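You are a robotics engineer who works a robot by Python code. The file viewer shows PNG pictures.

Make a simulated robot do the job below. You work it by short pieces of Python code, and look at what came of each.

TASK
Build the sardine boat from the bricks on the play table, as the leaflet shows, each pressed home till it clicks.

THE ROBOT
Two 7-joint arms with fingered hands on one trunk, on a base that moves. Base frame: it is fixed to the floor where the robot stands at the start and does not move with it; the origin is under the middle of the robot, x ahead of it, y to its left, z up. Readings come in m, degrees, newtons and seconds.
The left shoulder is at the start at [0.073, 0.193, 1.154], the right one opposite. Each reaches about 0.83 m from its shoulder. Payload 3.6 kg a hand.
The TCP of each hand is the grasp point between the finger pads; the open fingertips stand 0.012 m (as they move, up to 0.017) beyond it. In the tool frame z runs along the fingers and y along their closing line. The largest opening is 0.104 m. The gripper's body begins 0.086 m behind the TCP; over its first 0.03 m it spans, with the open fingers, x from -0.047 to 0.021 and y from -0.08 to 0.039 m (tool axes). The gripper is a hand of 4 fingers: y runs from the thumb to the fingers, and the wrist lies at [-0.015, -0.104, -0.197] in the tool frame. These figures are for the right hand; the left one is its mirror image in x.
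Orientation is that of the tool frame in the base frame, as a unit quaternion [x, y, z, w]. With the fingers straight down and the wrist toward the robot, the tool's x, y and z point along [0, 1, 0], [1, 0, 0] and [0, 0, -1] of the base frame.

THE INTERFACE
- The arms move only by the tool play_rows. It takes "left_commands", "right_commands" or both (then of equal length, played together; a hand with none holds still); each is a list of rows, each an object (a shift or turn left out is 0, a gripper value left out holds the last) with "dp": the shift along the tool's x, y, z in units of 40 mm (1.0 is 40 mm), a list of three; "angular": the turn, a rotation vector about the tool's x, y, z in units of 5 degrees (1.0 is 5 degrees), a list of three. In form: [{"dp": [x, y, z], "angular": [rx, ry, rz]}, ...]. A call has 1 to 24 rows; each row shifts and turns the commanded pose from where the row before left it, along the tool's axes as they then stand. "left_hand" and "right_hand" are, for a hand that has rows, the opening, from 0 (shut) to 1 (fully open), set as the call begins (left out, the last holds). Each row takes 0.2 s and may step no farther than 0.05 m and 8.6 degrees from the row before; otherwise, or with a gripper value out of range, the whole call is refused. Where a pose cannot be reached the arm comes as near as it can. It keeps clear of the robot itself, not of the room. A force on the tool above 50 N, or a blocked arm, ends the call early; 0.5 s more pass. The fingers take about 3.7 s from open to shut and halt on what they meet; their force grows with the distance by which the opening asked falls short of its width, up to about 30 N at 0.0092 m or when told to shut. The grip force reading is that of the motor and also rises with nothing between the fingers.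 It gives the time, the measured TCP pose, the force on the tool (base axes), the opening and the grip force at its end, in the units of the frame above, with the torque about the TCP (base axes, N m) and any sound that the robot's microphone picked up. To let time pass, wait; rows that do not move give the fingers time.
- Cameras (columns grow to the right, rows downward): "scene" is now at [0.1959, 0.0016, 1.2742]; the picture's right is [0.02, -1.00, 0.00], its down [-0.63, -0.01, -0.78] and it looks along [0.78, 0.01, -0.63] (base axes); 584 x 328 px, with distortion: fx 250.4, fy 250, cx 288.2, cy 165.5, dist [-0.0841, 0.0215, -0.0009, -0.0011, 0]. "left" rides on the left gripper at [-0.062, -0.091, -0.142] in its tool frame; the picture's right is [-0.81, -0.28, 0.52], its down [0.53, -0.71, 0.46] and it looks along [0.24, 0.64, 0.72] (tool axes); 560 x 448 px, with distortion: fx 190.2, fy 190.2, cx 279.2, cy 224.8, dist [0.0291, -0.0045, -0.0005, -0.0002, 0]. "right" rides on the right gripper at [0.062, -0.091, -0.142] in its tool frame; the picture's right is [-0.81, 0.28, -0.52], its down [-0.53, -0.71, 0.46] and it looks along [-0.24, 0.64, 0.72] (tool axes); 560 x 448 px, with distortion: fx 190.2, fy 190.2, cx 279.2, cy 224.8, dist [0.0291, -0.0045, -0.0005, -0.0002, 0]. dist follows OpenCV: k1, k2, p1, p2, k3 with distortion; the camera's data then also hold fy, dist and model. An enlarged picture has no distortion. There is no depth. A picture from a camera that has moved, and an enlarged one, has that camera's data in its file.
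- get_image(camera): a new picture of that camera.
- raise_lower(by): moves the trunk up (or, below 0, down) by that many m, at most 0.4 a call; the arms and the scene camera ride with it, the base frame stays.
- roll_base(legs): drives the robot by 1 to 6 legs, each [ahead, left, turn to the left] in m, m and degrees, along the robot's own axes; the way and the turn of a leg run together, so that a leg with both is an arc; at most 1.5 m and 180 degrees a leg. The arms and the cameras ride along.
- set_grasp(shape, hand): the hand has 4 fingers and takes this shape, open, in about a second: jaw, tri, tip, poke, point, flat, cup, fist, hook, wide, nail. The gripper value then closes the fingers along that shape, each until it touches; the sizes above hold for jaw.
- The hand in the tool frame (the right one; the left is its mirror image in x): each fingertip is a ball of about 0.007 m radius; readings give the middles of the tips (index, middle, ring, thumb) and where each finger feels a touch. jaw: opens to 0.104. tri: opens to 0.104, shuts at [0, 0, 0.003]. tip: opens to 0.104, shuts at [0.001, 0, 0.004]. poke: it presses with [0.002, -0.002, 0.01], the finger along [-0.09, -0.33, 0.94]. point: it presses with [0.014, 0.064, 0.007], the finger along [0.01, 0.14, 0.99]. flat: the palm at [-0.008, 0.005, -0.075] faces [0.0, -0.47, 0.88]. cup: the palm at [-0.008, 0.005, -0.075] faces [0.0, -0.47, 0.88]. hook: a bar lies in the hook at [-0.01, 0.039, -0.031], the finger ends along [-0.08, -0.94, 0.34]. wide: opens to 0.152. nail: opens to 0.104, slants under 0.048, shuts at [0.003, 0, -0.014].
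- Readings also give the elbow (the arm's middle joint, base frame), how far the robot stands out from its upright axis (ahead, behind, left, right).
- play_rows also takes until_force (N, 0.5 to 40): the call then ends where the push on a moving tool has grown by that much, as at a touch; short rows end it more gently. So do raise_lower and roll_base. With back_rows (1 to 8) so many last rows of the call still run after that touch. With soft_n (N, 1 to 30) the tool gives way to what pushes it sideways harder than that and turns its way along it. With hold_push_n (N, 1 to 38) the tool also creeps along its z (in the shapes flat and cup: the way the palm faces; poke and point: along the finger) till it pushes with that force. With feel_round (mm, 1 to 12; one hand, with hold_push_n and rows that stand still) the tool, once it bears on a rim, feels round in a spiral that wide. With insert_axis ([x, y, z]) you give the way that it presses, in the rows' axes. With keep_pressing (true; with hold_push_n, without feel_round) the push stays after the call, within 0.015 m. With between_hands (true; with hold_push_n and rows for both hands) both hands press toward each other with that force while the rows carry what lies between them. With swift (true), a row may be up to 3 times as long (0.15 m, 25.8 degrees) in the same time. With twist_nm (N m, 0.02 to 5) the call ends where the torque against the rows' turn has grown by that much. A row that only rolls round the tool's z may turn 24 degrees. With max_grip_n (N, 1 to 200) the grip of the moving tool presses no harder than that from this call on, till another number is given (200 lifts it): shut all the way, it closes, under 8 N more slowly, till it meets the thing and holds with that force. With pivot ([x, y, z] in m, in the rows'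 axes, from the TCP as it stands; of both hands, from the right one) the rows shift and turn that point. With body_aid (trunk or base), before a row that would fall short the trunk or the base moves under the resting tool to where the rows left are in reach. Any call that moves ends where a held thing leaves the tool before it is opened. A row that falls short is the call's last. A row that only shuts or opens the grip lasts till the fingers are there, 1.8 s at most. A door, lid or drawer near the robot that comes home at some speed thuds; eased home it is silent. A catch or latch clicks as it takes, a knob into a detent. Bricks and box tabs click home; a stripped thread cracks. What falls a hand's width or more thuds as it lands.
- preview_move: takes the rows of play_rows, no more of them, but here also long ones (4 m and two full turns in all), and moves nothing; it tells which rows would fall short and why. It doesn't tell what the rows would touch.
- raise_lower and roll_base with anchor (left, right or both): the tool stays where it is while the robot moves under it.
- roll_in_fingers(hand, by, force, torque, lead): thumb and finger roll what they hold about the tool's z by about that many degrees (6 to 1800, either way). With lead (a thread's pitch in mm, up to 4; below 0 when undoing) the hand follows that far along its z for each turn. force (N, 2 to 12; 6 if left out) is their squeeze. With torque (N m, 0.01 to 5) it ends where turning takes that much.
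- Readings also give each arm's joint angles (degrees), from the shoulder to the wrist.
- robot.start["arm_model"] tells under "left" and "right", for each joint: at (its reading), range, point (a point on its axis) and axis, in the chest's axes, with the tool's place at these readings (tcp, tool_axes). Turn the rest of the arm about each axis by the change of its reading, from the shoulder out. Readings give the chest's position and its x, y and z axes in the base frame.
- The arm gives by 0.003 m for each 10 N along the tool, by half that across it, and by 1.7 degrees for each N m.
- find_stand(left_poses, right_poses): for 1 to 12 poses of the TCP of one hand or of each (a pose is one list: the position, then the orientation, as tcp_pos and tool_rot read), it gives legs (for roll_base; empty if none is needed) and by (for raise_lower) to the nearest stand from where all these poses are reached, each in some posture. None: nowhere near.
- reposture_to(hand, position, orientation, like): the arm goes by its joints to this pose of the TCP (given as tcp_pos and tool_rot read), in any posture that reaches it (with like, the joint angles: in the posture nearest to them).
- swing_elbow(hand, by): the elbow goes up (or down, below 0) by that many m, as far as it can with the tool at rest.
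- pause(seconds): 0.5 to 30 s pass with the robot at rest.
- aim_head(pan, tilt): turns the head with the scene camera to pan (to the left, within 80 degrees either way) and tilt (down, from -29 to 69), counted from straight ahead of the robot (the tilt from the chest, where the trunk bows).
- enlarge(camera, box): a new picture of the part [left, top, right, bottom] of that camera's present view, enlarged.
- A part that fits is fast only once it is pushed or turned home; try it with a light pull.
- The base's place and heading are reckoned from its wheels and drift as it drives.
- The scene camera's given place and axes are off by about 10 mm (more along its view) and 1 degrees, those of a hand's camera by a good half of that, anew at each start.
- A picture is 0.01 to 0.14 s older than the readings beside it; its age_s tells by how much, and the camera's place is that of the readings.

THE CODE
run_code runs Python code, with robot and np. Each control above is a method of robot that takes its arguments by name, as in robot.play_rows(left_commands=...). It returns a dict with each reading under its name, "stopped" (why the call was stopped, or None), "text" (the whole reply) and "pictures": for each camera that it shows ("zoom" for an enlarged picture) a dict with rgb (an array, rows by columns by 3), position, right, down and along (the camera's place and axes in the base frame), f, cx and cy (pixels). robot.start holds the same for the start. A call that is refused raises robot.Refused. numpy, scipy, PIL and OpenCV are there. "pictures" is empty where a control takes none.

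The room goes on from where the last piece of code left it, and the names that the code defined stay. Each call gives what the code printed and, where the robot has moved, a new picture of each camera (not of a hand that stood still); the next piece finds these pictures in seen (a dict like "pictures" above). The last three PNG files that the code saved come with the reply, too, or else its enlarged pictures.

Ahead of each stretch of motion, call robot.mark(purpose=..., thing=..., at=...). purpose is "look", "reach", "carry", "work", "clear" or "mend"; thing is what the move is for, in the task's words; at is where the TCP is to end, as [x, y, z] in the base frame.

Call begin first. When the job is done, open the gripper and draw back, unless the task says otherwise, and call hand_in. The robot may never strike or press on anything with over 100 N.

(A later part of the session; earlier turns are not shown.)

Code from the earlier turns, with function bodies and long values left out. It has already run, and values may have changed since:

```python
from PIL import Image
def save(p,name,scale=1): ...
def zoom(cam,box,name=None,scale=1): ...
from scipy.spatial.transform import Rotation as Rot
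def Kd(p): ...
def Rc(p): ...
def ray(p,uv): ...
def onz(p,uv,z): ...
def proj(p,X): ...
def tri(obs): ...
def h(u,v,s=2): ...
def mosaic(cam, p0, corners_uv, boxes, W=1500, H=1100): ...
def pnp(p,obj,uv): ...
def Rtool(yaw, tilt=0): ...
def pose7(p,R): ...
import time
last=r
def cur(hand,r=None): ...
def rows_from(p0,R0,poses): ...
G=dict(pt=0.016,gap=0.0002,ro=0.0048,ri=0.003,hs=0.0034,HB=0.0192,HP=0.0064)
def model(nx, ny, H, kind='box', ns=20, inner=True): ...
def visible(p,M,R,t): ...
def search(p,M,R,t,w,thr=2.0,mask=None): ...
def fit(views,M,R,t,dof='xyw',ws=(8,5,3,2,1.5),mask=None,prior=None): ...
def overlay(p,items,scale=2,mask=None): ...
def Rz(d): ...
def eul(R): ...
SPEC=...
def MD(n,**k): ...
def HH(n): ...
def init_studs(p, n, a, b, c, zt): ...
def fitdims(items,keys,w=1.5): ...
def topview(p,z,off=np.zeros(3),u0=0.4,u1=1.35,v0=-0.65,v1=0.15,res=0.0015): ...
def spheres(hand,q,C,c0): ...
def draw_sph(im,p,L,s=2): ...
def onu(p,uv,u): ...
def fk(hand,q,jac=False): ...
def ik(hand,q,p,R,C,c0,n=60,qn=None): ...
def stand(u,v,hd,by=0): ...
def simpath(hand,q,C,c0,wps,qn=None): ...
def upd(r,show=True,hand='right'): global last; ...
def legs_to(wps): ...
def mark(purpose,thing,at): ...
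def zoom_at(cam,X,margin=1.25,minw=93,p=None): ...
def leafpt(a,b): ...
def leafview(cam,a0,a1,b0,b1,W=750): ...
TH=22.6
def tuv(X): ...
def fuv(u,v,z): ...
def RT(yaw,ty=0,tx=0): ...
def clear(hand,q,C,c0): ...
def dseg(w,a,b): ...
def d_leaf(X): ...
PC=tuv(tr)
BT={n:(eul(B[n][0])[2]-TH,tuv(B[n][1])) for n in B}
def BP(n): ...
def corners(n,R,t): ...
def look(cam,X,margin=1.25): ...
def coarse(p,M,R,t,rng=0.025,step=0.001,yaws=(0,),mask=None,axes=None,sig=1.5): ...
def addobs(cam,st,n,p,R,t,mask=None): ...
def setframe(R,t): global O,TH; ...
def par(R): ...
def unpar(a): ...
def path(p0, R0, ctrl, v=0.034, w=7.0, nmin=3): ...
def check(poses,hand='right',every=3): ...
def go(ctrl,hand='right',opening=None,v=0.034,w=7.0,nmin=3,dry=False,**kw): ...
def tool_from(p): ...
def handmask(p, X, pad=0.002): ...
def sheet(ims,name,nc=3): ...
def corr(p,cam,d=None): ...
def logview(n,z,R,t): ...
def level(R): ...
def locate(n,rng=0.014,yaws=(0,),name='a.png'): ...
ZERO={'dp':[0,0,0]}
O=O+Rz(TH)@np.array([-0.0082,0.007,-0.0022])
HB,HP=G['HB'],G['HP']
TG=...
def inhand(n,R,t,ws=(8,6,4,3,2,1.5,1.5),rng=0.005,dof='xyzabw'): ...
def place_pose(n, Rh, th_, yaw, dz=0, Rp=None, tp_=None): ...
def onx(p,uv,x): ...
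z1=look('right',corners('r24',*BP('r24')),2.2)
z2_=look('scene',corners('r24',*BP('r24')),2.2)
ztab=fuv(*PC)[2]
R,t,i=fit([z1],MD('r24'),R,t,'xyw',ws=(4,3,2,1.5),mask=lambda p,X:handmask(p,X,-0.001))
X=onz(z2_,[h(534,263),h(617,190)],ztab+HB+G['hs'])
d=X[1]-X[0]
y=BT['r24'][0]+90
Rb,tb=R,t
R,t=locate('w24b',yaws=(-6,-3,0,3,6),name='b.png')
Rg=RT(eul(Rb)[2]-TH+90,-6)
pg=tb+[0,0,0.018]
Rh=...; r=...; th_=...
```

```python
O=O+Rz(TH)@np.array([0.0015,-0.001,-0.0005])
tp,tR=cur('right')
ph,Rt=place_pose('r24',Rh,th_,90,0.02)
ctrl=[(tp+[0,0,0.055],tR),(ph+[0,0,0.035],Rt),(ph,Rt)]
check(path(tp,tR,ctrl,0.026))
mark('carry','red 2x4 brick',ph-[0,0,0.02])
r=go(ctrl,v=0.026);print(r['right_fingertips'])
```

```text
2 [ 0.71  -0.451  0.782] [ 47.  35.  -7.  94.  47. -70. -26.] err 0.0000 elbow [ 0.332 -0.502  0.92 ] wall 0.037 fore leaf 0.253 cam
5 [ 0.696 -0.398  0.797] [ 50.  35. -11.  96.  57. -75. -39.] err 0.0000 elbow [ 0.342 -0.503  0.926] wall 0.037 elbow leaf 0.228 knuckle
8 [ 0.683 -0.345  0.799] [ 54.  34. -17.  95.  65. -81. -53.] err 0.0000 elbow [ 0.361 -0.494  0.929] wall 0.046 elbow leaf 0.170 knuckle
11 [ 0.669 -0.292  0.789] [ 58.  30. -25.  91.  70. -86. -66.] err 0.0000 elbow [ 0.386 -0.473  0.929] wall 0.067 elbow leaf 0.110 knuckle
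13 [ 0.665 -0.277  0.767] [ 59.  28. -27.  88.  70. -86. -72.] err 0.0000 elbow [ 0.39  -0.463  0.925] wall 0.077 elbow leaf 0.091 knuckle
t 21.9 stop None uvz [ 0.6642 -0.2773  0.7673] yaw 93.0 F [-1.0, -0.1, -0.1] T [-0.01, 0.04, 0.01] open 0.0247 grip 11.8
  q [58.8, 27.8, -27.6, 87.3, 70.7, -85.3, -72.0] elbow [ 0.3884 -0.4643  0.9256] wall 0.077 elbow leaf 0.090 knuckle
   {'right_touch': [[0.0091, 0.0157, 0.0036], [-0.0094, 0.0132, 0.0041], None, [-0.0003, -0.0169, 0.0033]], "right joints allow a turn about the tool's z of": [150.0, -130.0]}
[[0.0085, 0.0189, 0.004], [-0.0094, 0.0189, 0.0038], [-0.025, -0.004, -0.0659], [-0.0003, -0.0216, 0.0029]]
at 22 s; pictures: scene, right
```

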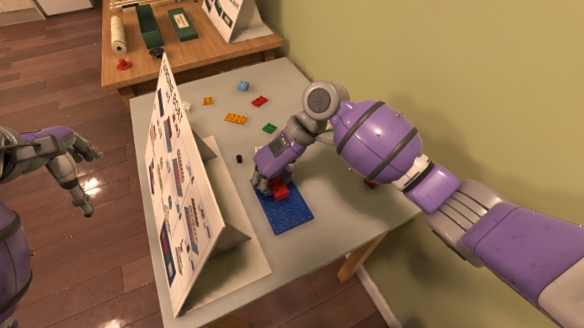

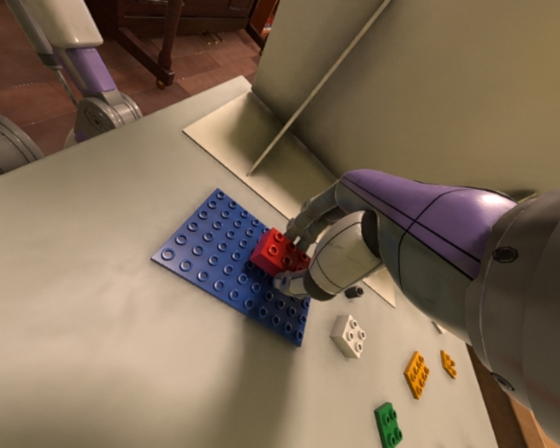

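```python
PLACED=[]
def boxhide(p,X,n,R,t,pad=0.0012,top=None):
    s=SPEC[n];lo=np.array([-s[0]*.008-pad,-s[1]*.008-pad,-pad]);hi=np.array([s[0]*.008+pad,s[1]*.008+pad,HH(n)+(0.003 if top is None else top)+pad])
    o=(p['position']-t)@R;d=(X-t)@R-o;d=np.where(np.abs(d)<1e-9,1e-9,d)
    a=(lo-o)/d;b=(hi-o)/d;t0=np.minimum(a,b).max(1);t1=np.maximum(a,b).min(1)
    return (t0<t1)&(t0<1)
TY=dict(slope=180)
def rel(n): return Rz(TY.get(n,0)),np.array(TG[n])
def build_model(names=None):
    L=[MD('plate')]
    for n in (PLACED if names is None else names):
        M=MD(n).copy();R,t=rel(n)
        for k in (0,3,6,9): M[:,k:k+3]=M[:,k:k+3]@R.T
        M[:,:3]+=t;L.append(M)
    return np.vstack(L)
def build_mask(Rp,tp_,held=None,names=None,hand=True):
    def f(p,X):
        ok=handmask(p,X) if hand else np.ones(len(X),bool)
        if held: ok&=~boxhide(p,X,*held)
        for n in (PLACED if names is None else names):
            R,t=rel(n);ok&=~boxhide(p,X,n,Rp@R,tp_+Rp@t,pad=-0.0007,top=0)
        return ok
    return f
def fit_build(held=None,rng=0.005,cam='right',yaws=(0,)):
    R,t=BP('plate');M=build_model()
    z=look(cam,M[::20,:3]@R.T+t,1.05)
    R,t,s=coarse(z,M,R,t,rng=rng,step=0.0005 if rng<0.01 else 0.001,yaws=yaws,mask=build_mask(R,t,held))
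    for ws in ((3,2),(1.5,1.5)): R,t,i=fit([z],M,R,t,'xyzabw',ws=ws,mask=build_mask(R,t,held))
    print('plate',tuv(t)-PC,eul(R)-[0,0,TH],i)
    if cam=='right': logview('plate',z,R,t)
    return R,t,z
def measure(n,rng=0.003):
    global Rh,th_,Rp,tpl
    tp,tR=cur('right')
    Rh,th_,z=inhand(n,tR@Rh,tp+tR@th_,ws=(5,4,3,2,1.5,1.5),rng=rng)
    held=(n,tR@Rh,tp+tR@th_)
    Rp,tpl,z2=fit_build(held)
    e=eul(Rp.T@held[1]);e[2]=(e[2]+45)%90-45
    print('brick minus its place (mm)',1000*(Rp.T@(held[2]-tpl)-TG[n]),'deg',e)
    sheet([overlay(z,[(MD(n),*held[1:])],1.5,handmask),overlay(z2,[(build_model(),Rp,tpl)],1.5,build_mask(Rp,tpl,held))],'a.png')
measure('r24')
zl_=corr(zoom('right',[0,0,220,176]),'right');save(zl_,'b.png',2)
```

```text
r24 in hand [ 0.0019 -0.0016  0.0166] world tilt/yaw [-0.0884  0.6468 -0.0712] {'n': 318, 'med': 0.291}
plate [-0.0006 -0.0022 -0.0013] [-0.2749  0.2217  0.1142] {'n': 2110, 'med': 0.257}
brick minus its place (mm) [-1.1276  1.4217 21.5906] deg [ 0.1873  0.426  -0.1833]
at 22 s; pictures: a.png, b.png
```

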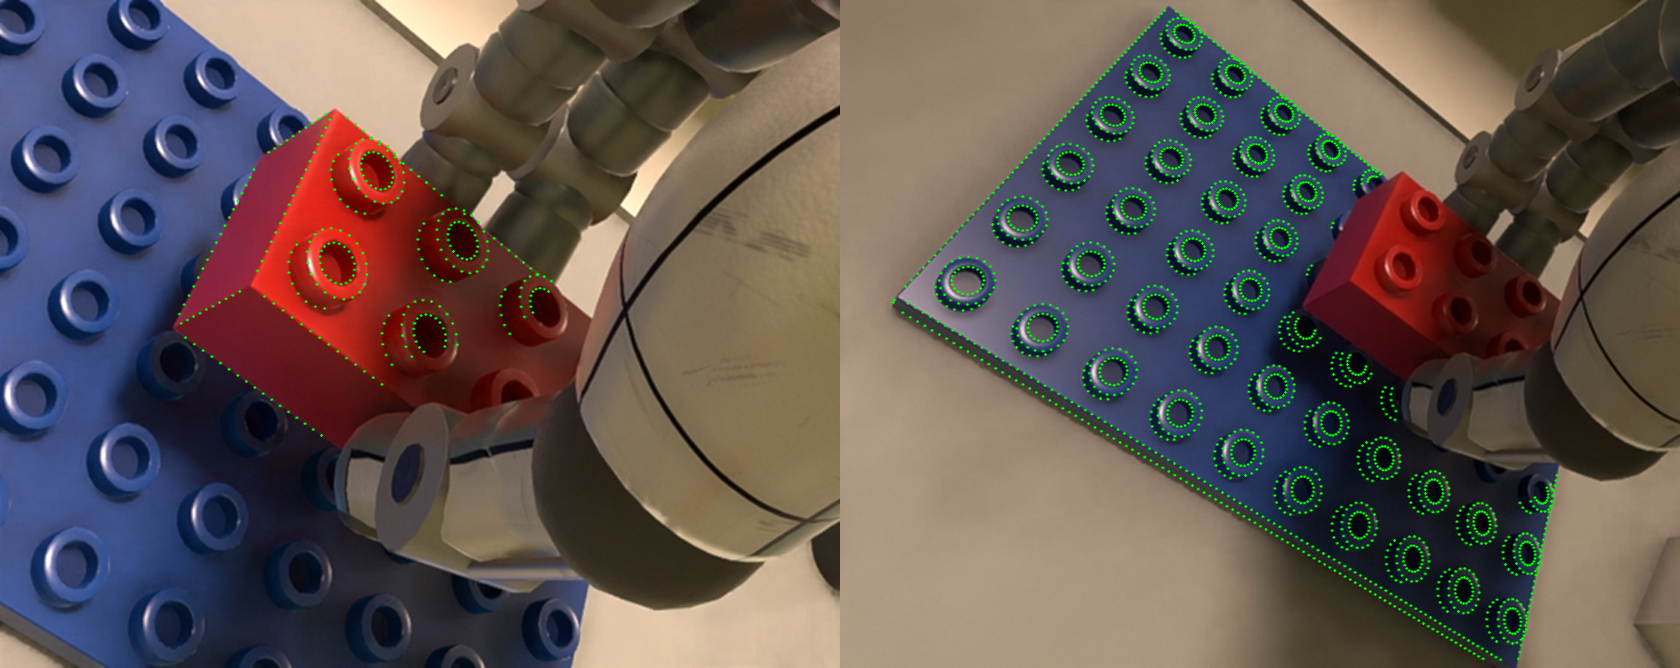

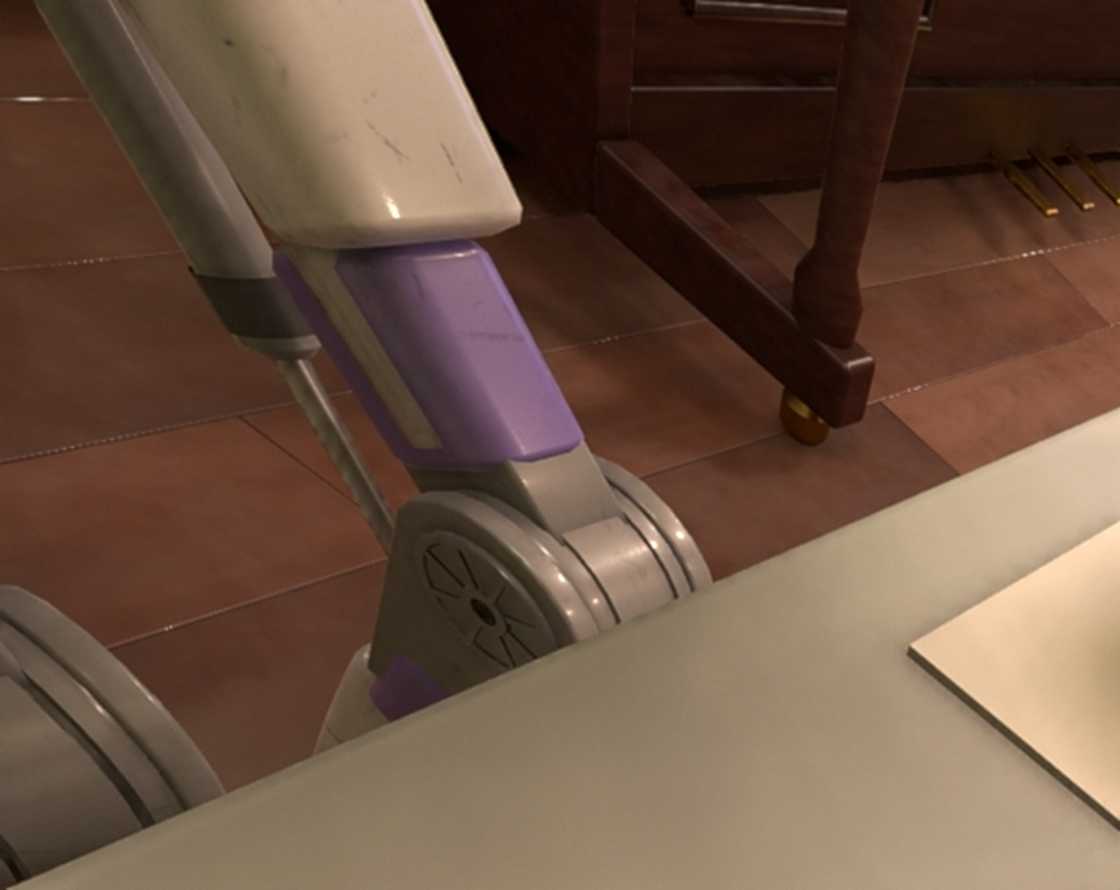

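```python
def lower(n,yaw=90,f=4,dz=0.0):
    tp,tR=cur('right')
    pe,Rt=place_pose(n,Rh,th_,yaw,dz,Rp,tpl);hgt=tp[2]-pe[2]
    poses=[]
    for s,c in ((0.2,0.55),(0.45,1),(0.65,1),(0.78,1),(0.87,1),(0.94,1),(1,1)):
        p=tp+c*(pe-tp);p[2]=tp[2]-s*hgt
        poses.append((p,Rot.from_rotvec(c*Rot.from_matrix(Rt@tR.T).as_rotvec()).as_matrix()@tR))
    return upd(robot.play_rows(right_commands=rows_from(tp,tR,poses),until_force=f))
r=lower('r24');print(r['right_fingertips'])
measure('r24')
```

```text
t 23.9 stop stopped in row 7 (right hand): the force on the tool changed by as much as was asked; the commanded pose now lies on the row's line, as far along as the tool got uvz [ 0.6649 -0.2787  0.7511] yaw 92.9 F [0.7, 0.7, 1.7] T [0.02, 0.04, 0.01] open 0.0246 grip 11.6
  q [58.1, 27.5, -28.0, 85.0, 70.0, -83.3, -74.6] elbow [ 0.3877 -0.4608  0.9245] wall 0.078 elbow leaf 0.091 knuckle
   {'right_touch': [[0.0094, 0.0147, 0.0042], [-0.0093, 0.0144, 0.0042], None, [-0.001, -0.0177, 0.0025]], "right joints allow a turn about the tool's z of": [150.0, -130.0], 'stopped in row 7 (right hand)': "the force on the tool changed by as much as was asked; the commanded pose now lies on the row's line, as far along as the tool got"}
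[[0.0085, 0.0189, 0.004], [-0.0094, 0.0189, 0.0038], [-0.025, -0.004, -0.0659], [-0.0003, -0.0216, 0.0029]]
r24 in hand [ 0.0019 -0.0018  0.0164] world tilt/yaw [ 0.3568 -0.0769 -0.1048] {'n': 317, 'med': 0.279}
plate [-0.0013 -0.0005 -0.0003] [0.0124 0.0658 0.0331] {'n': 1960, 'med': 0.255}
brick minus its place (mm) [ 0.6193 -1.6718  4.5426] deg [ 0.3445 -0.1428 -0.1379]
at 24 s; pictures: scene, right, a.png
```

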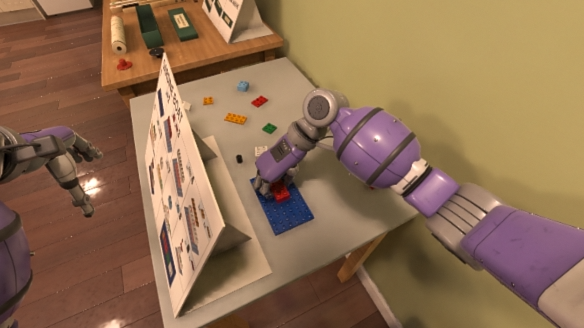

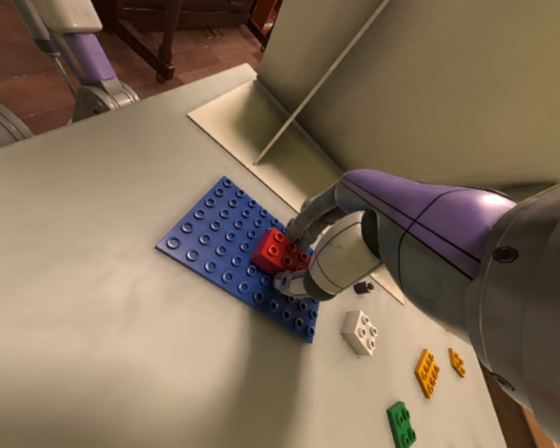

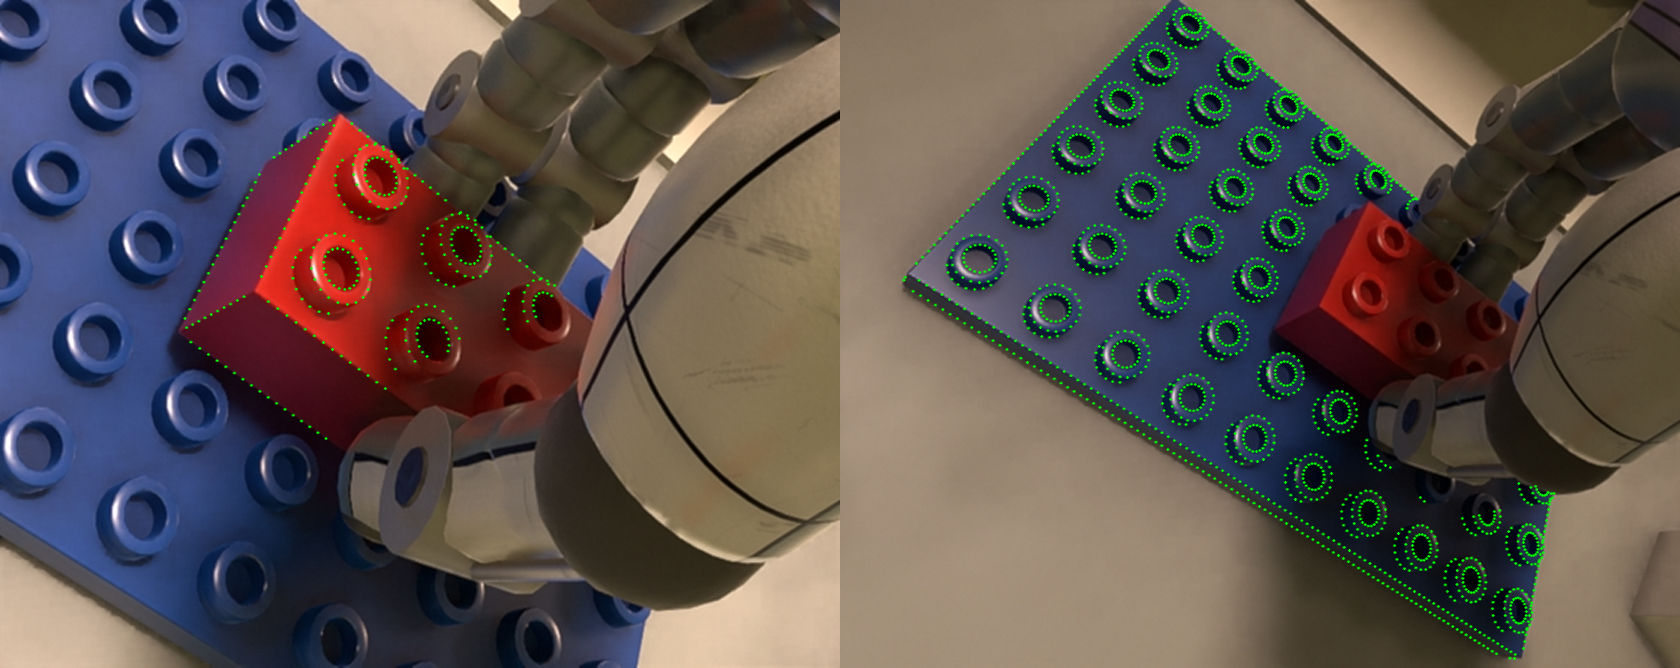

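```python
def down_axis(): return [float(a) for a in cur('right')[1].T@[0,0,-1.]]
def nudge(n,yaw=90,f=3,gain=1.0):
    tp,tR=cur('right')
    pe,Rt=place_pose(n,Rh,th_,yaw,0,Rp,tpl);d=(pe-tp)*gain;d[2]=0
    poses=[(tp+d*c,Rot.from_rotvec(c*Rot.from_matrix(Rt@tR.T).as_rotvec()).as_matrix()@tR) for c in (.5,1,1)]
    return upd(robot.play_rows(right_commands=rows_from(tp,tR,poses),hold_push_n=f,insert_axis=down_axis()))
mark('work','red 2x4 brick',place_pose('r24',Rh,th_,90,0,Rp,tpl)[0])
r=nudge('r24')
measure('r24')
```

```text
t 24.8 stop None uvz [ 0.6663 -0.2768  0.749 ] yaw 93.1 F [-0.4, -1.1, 2.6] T [-0.02, 0.0, -0.05] open 0.0247 grip 12.1
  q [58.1, 27.3, -28.4, 85.2, 69.5, -83.2, -74.4] elbow [ 0.3865 -0.4614  0.9211] wall 0.079 elbow leaf 0.088 knuckle
   {'right_touch': [[0.0091, 0.015, 0.0038], [-0.0086, 0.0147, 0.0044], None, [-0.0012, -0.0174, 0.0028]], "right joints allow a turn about the tool's z of": [150.0, -130.0]}
r24 in hand [ 0.0017 -0.0018  0.0162] world tilt/yaw [-0.2519  0.0358  0.2451] {'n': 317, 'med': 0.257}
plate [ 0.0008 -0.0002 -0.0015] [0.2479 0.2806 0.2926] {'n': 1961, 'med': 0.255}
brick minus its place (mm) [-0.0185 -0.2135  3.9942] deg [-0.4996 -0.245  -0.0465]
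at 25 s; pictures: scene, a.png
```

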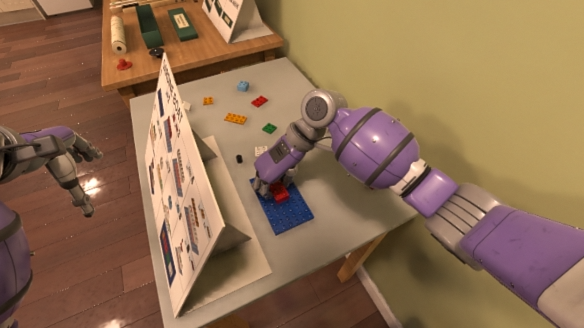

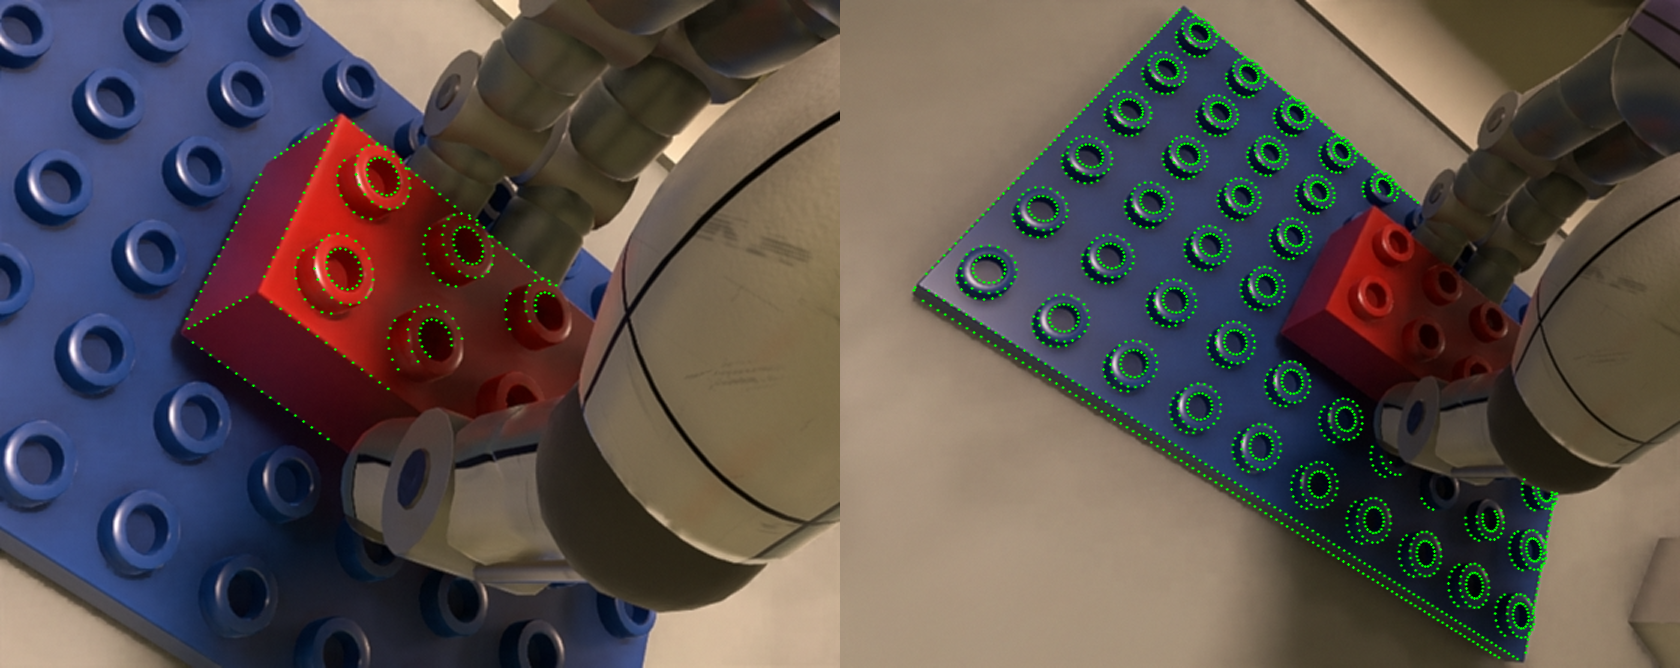

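```python
r=upd(robot.play_rows(right_commands=[ZERO]*6,hold_push_n=20,insert_axis=down_axis(),max_grip_n=18));print(r['right_fingertips'])
measure('r24')
```

```text
t 26.1 stop None uvz [ 0.6654 -0.277   0.7464] yaw 93.0 F [-1.6, -2.8, 19.7] T [-0.06, 0.02, -0.06] open 0.0272 grip 17.7
  q [57.9, 27.2, -28.4, 84.6, 69.5, -82.5, -75.1] elbow [ 0.3858 -0.458   0.9234] wall 0.080 elbow leaf 0.088 knuckle
   {'left_mean force': [0.08, -0.08, -0.02], 'right_mean force': [-1.15, -1.93, 15.06], 'right_touch': [[0.009, 0.0153, 0.0033], [-0.0093, 0.0148, 0.0025], None, [-0.0018, -0.0174, 0.0033]], "right joints allow a turn about the tool's z of": [130.0, -130.0]}
[[0.009, 0.018, 0.0033], [-0.0095, 0.0175, 0.0033], [-0.025, -0.004, -0.0659], [-0.0004, -0.0231, 0.0021]]
r24 in hand [ 0.0019 -0.0025  0.014 ] world tilt/yaw [-0.3613  0.231   0.5603] {'n': 322, 'med': 0.28}
plate [-0.0004 -0.0013 -0.0013] [-0.1116  0.1195  0.6113] {'n': 1945, 'med': 0.255}
brick minus its place (mm) [ 0.0146 -0.2162  3.1844] deg [-0.2496  0.1116 -0.0508]
at 26 s; pictures: scene, a.png
```

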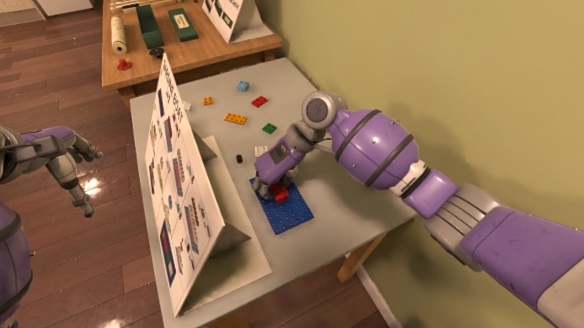

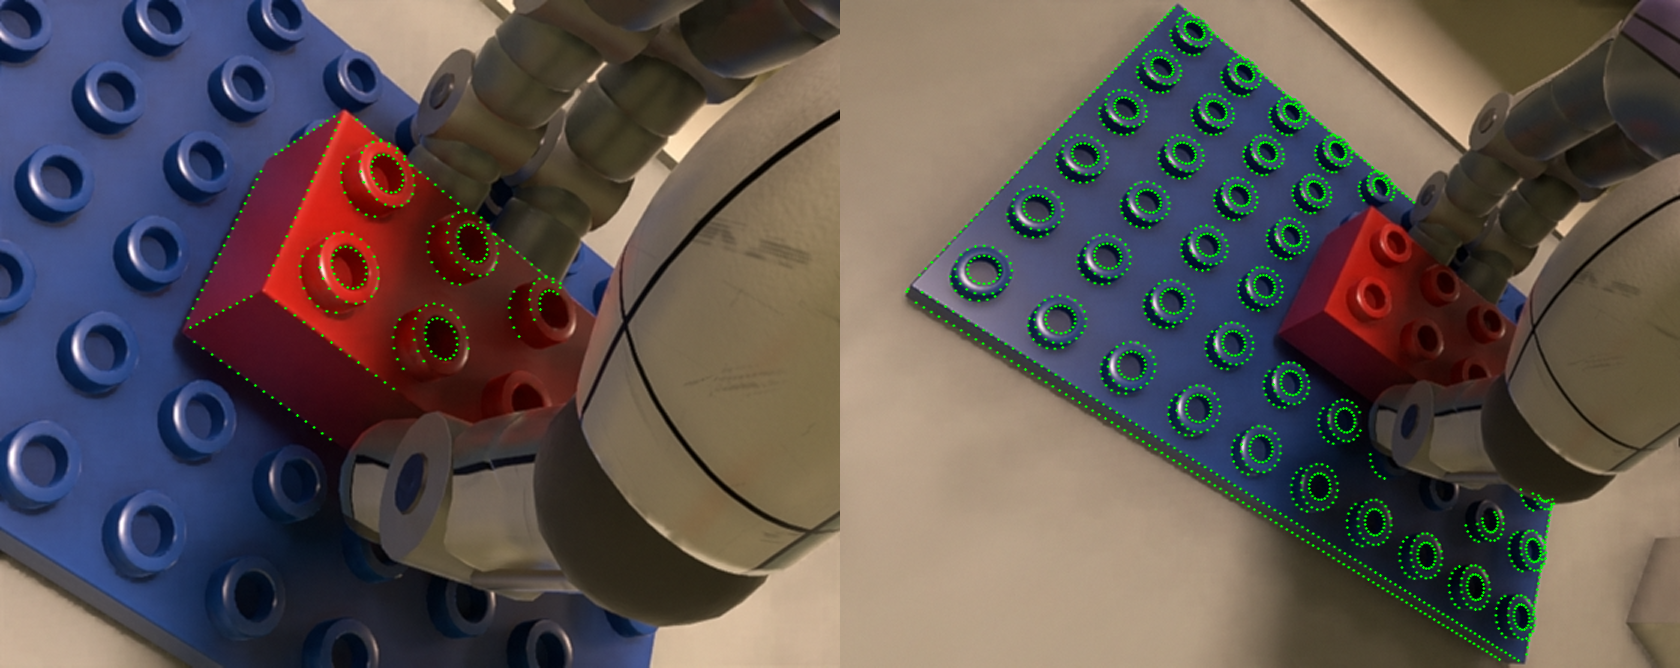

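```python
r=upd(robot.play_rows(right_commands=[ZERO]*6,hold_push_n=34,insert_axis=down_axis(),max_grip_n=30));print(r['right_fingertips'])
measure('r24')
```

```text
t 27.6 stop None uvz [ 0.6673 -0.2771  0.746 ] yaw 93.1 F [-4.2, -5.3, 34.5] T [-0.07, 0.11, -0.03] open 0.0234 grip 30.0
  q [57.9, 27.0, -28.3, 84.1, 69.6, -82.1, -75.6] elbow [ 0.3842 -0.4559  0.9216] wall 0.081 elbow leaf 0.088 knuckle
   {'left_mean force': [0.24, -0.11, -0.06], 'right_mean force': [-3.89, -4.28, 30.52], 'right_touch': [[0.0077, 0.0157, 0.0051], [-0.0089, 0.0137, 0.0029], None, [-0.0012, -0.0185, 0.0034]], "right joints allow a turn about the tool's z of": [130.0, -130.0]}
[[0.0084, 0.0168, 0.0016], [-0.0099, 0.0174, 0.003], [-0.025, -0.004, -0.0659], [-0.0003, -0.0238, 0.0033]]
r24 in hand [ 0.0022 -0.0031  0.0137] world tilt/yaw [0.8461 2.0685 0.6681] {'n': 311, 'med': 0.261}
plate [ 0.0013 -0.0019 -0.0003] [-0.1266  0.0734  0.7031] {'n': 1939, 'med': 0.257}
brick minus its place (mm) [-0.0047 -0.234   2.0632] deg [ 0.9728  1.9951 -0.0306]
at 28 s; pictures: scene, right, a.png
```

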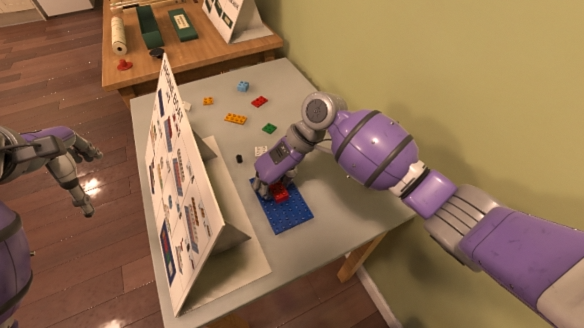

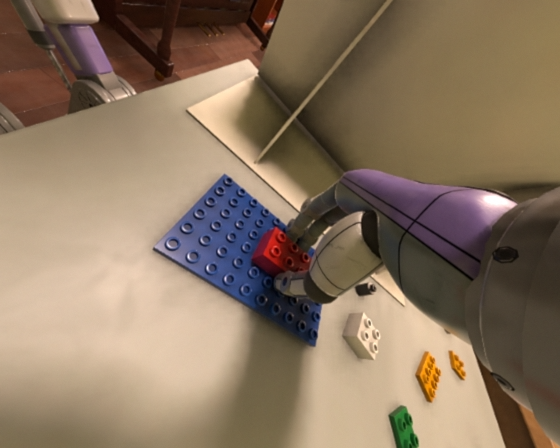

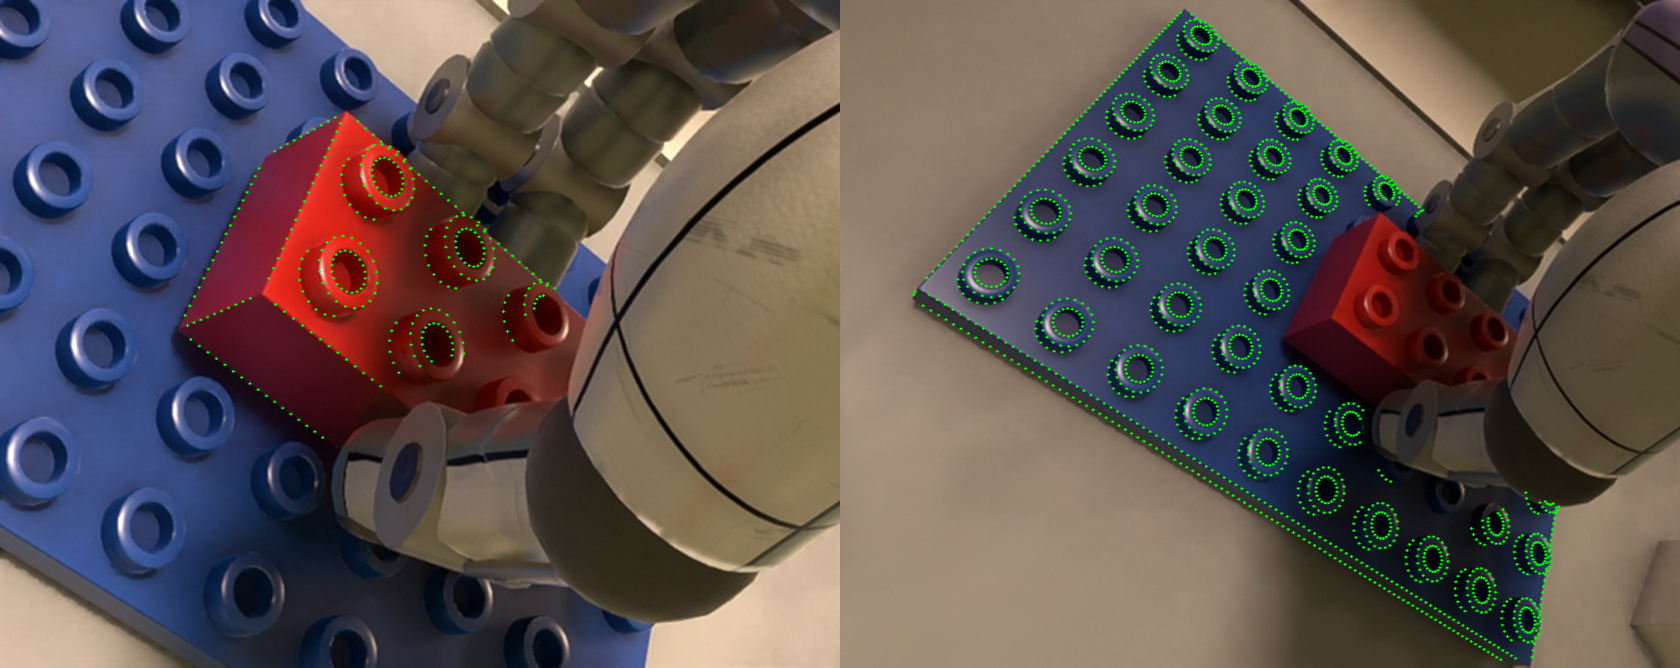

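```python
tp,tR=cur('right');Ru=Rz(TH)
poses=[(tp+Ru@np.array([-0.0018*c,-0.0002*c,-0.005*s]),Rot.from_rotvec(Ru@np.radians([-0.5,-2.5,0])*c).as_matrix()@tR) for s,c in ((.15,.5),(.3,1),(.5,1),(.7,1),(.85,1),(1,1))]
r=upd(robot.play_rows(right_commands=rows_from(tp,tR,poses),until_force=11));print(r['right_fingertips'])
measure('r24')
```

```text
t 29.0 stop None uvz [ 0.6656 -0.2756  0.7442] yaw 93.1 F [-3.0, -3.0, 41.3] T [-0.07, 0.21, -0.08] open 0.0234 grip 29.8
  q [56.4, 27.7, -28.2, 86.4, 68.6, -80.3, -76.1] elbow [ 0.3806 -0.4603  0.9197] wall 0.078 elbow leaf 0.085 knuckle
   {'right_touch': [[0.0093, 0.0141, 0.0048], [-0.0101, 0.0123, 0.0025], None, [-0.0005, -0.0195, 0.0038]], "right joints allow a turn about the tool's z of": [110.0, -130.0]}
[[0.008, 0.0165, 0.0021], [-0.0103, 0.0154, 0.003], [-0.025, -0.004, -0.0659], [0.0, -0.0243, 0.0032]]
r24 in hand [ 0.0022 -0.0036  0.0134] world tilt/yaw [1.481  2.0373 0.6168] {'n': 305, 'med': 0.265}
plate [ 0.0001 -0.001  -0.0018] [-0.091   0.1697  0.5731] {'n': 1942, 'med': 0.254}
brick minus its place (mm) [-0.0587 -0.2451  2.0883] deg [1.5719 1.8675 0.0467]
at 29 s; pictures: scene, a.png
```

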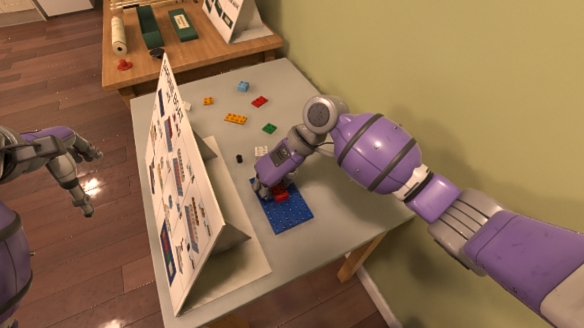

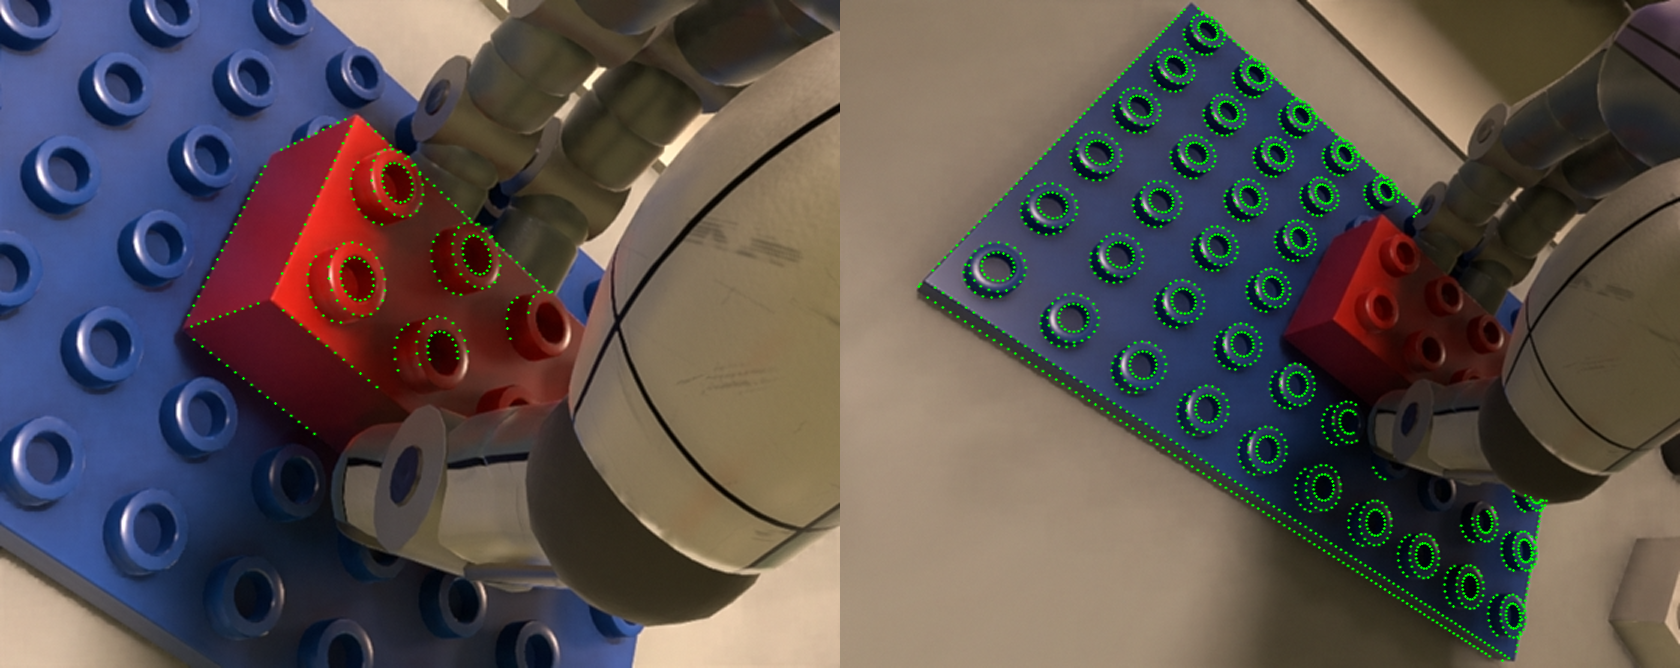

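```python
def cmd_off():
    pv=robot.preview_move(right_commands=[ZERO]);tp,tR=cur('right')
    return (np.array(pv['right fingertips at the last pose, as now bent (base frame)'])-(np.array(last['right_fingertips'])@tR.T+tp)).mean(0)
print('commanded minus measured',cmd_off())
setframe(level(Rp),tpl);print(TH)
r=upd(robot.play_rows(right_commands=[ZERO]*4,hold_push_n=1,insert_axis=down_axis()))
print('commanded minus measured',cmd_off())
tp,tR=cur('right')
top=fuv(*(PC+[0,0,HP+HB+0.003+0.0045]))
p1=top+[0,0,0.016];R1=RT(90)
poses=[(tp,tR),(tp+[0,0,0.004],tR)]+path(tp+[0,0,0.004],tR,[(np.r_[tp[:2],p1[2]],tR),(p1,R1)],v=0.014,w=5)
r=upd(robot.play_rows(right_commands=rows_from(tp,tR,poses),right_hand=0.038/0.104));print(r['right_fingertips'])
Rp,tpl,z=fit_build(('r24',Rz(TH),fuv(*(PC+TG['r24']))+[0,0,.002]))
def seat(n,dz=0.0,name='a.png'):
    R,t=rel(n);R=Rp@R;t=tpl+Rp@(t+[0,0,dz])
    z=look('right',corners(n,R,t),1.5);mk=build_mask(Rp,tpl,names=[k for k in PLACED if k!=n])
    R,t,i=fit([z],MD(n),R,t,'xyzabw',ws=(8,6,4,3,2,1.5,1.5),mask=mk)
    e=eul(Rp.T@R);e[2]=(e[2]+45)%90-45
    print(n,'minus its place (mm)',1000*(Rp.T@(t-tpl)-TG[n]),'deg',e,i)
    sheet([overlay(z,[(MD(n),R,t)],1.5,mk),overlay(z,[],1.5)],name)
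seat('r24',0.002)
```

```text
commanded minus measured [-0.0013 -0.0023 -0.0205]
23.515705410222466
t 30.0 stop None uvz [ 0.6654 -0.2767  0.7486] yaw 93.1 F [0.1, 0.8, 2.2] T [0.09, 0.12, 0.0] open 0.0223 grip 29.9
  q [56.5, 28.0, -28.2, 87.3, 68.6, -81.3, -75.1] elbow [ 0.377  -0.4604  0.923 ] wall 0.080 elbow leaf 0.085 knuckle
   {'left_mean force': [0.39, -0.01, -0.1], 'right_mean force': [-0.41, 0.69, 15.33], 'right_touch': [[0.0092, 0.0142, 0.0035], [-0.0102, 0.0126, 0.0035], None, [0.0001, -0.0184, 0.0023]], "right joints allow a turn about the tool's z of": [120.0, -140.0]}
commanded minus measured [-0.0011 -0.0006 -0.0018]
t 32.7 stop None uvz [ 0.6475 -0.2777  0.7725] yaw 91.2 F [-0.4, 1.1, 0.2] T [0.0, -0.05, -0.01] open 0.04 grip 0.0
  q [59.1, 28.3, -28.0, 87.8, 71.8, -88.6, -66.8] elbow [ 0.3871 -0.4638  0.9276] wall 0.078 elbow leaf 0.085 knuckle
   {"right joints allow a turn about the tool's z of": [190.0, -130.0]}
[[0.0083, 0.0271, 0.0044], [-0.009, 0.0265, 0.004], [-0.0247, -0.0073, -0.0545], [0.0001, -0.0271, 0.0038]]
plate [-0.0009 -0.0009 -0.001 ] [-0.4968 -0.8443 -0.7562] {'n': 1739, 'med': 0.532}
r24 minus its place (mm) [-1.0187 -0.8862  4.4415] deg [ 1.7894  3.0248 -0.0098] {'n': 239, 'med': 0.315}
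at 33 s; pictures: scene, right, a.png
```

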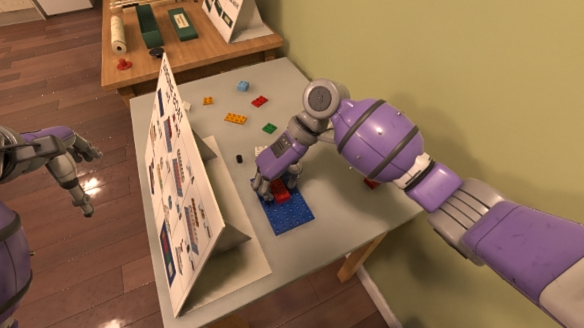

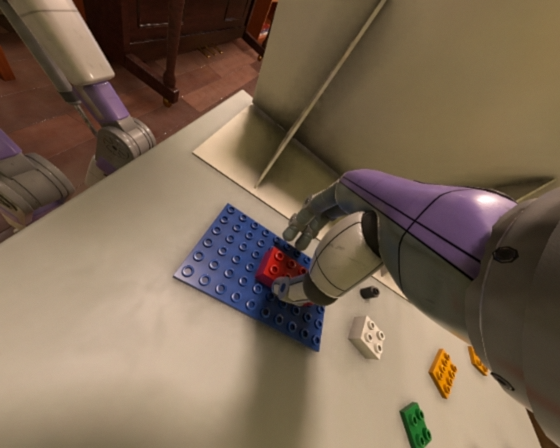

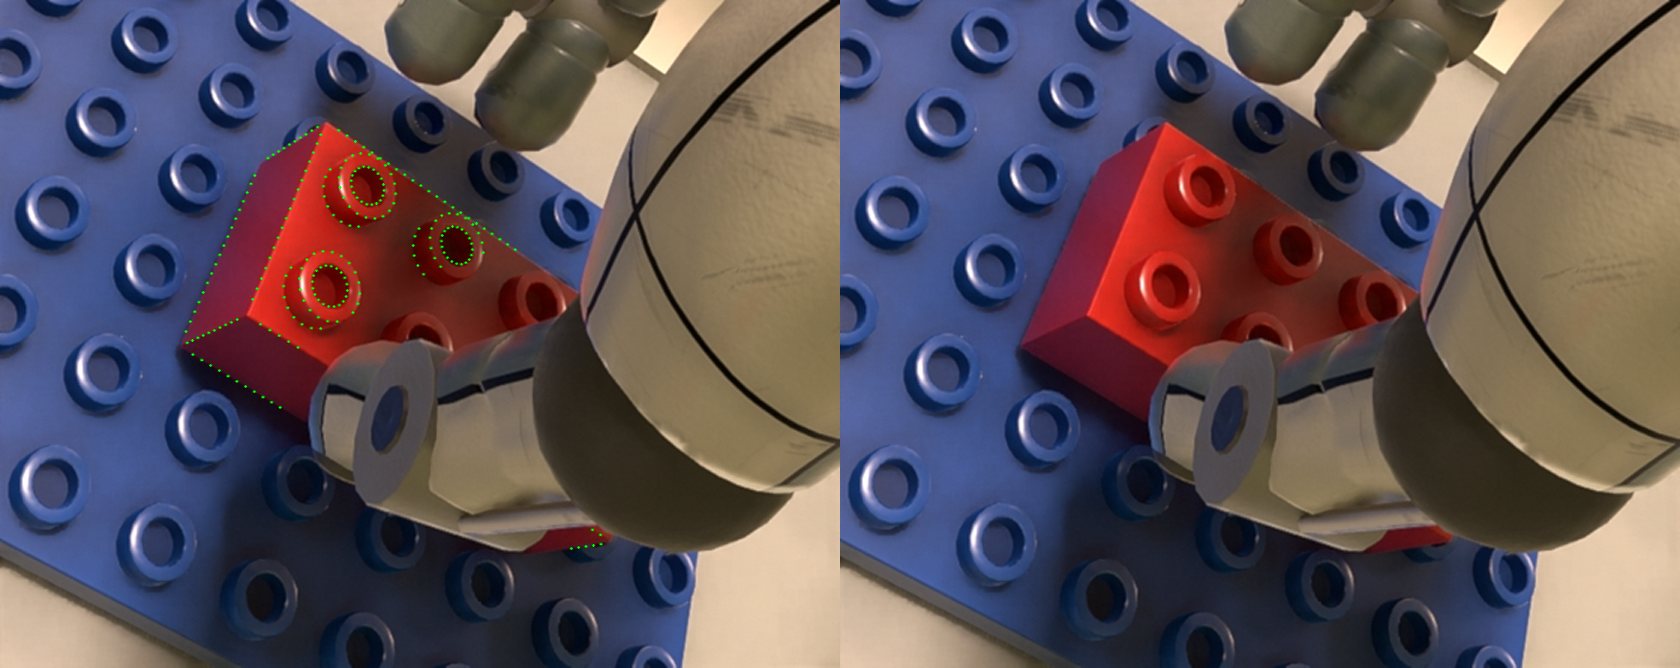

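```python
def quality(p,M,R,t,mask):
    m,q,n,g=search(p,M,R,t,2.5,mask=mask)
    v=visible(p,M,R,t)&mask(p,M[:,:3]@R.T+t)
    e=((proj(p,m[:,:3]@R.T+t)-q)*n).sum(1);return float((g*np.exp(-e**2/0.8)).sum()/max(1,v.sum()))
def fit_build(held=None,rng=0.005,cam='right',yaws=(-1,-.5,0,.5,1)):
    R0,t0=BP('plate');M=build_model()
    z=look(cam,M[::20,:3]@R0.T+t0,1.05);c=[]
    for dz in (-.002,0,.002):
        c.append(coarse(z,M,R0,t0+[0,0,dz],rng=rng,step=0.0005 if rng<0.01 else 0.001,yaws=yaws,mask=build_mask(R0,t0,held)))
    R,t,s=max(c,key=lambda a:a[2])
    R,t,i=fit([z],M,R,t,'xyzw',ws=(4,3,3,2),mask=build_mask(R,t,held))
    R,t,i=fit([z],M,R,t,'xyzabw',ws=(3,2,2,1.5,1.5),mask=build_mask(R,t,held))
    print('plate',tuv(t)-PC,eul(R)-[0,0,TH],i,'q %.2f'%quality(z,M,R,t,build_mask(R,t,held)))
    if cam=='right': logview('plate',z,R,t)
    return R,t,z
t0=time.time()
held=('r24',Rz(TH),fuv(*(PC+TG['r24']))+[0,0,.002])
Rp,tpl,z=fit_build(held);print(time.time()-t0)
Image.fromarray(overlay(z,[(build_model(),Rp,tpl)],2,build_mask(Rp,tpl,held))).save('b.png')
seat('r24',0.002)
```

```text
plate [-0.0019 -0.0013  0.0013] [-0.2869  0.1959 -0.7876] {'n': 2072, 'med': 0.254} q 0.66
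2.3061771392822266
r24 minus its place (mm) [-0.1474 -0.3266  2.1485] deg [1.5018 2.0058 0.0314] {'n': 241, 'med': 0.269}
at 33 s; pictures: b.png, a.png
```

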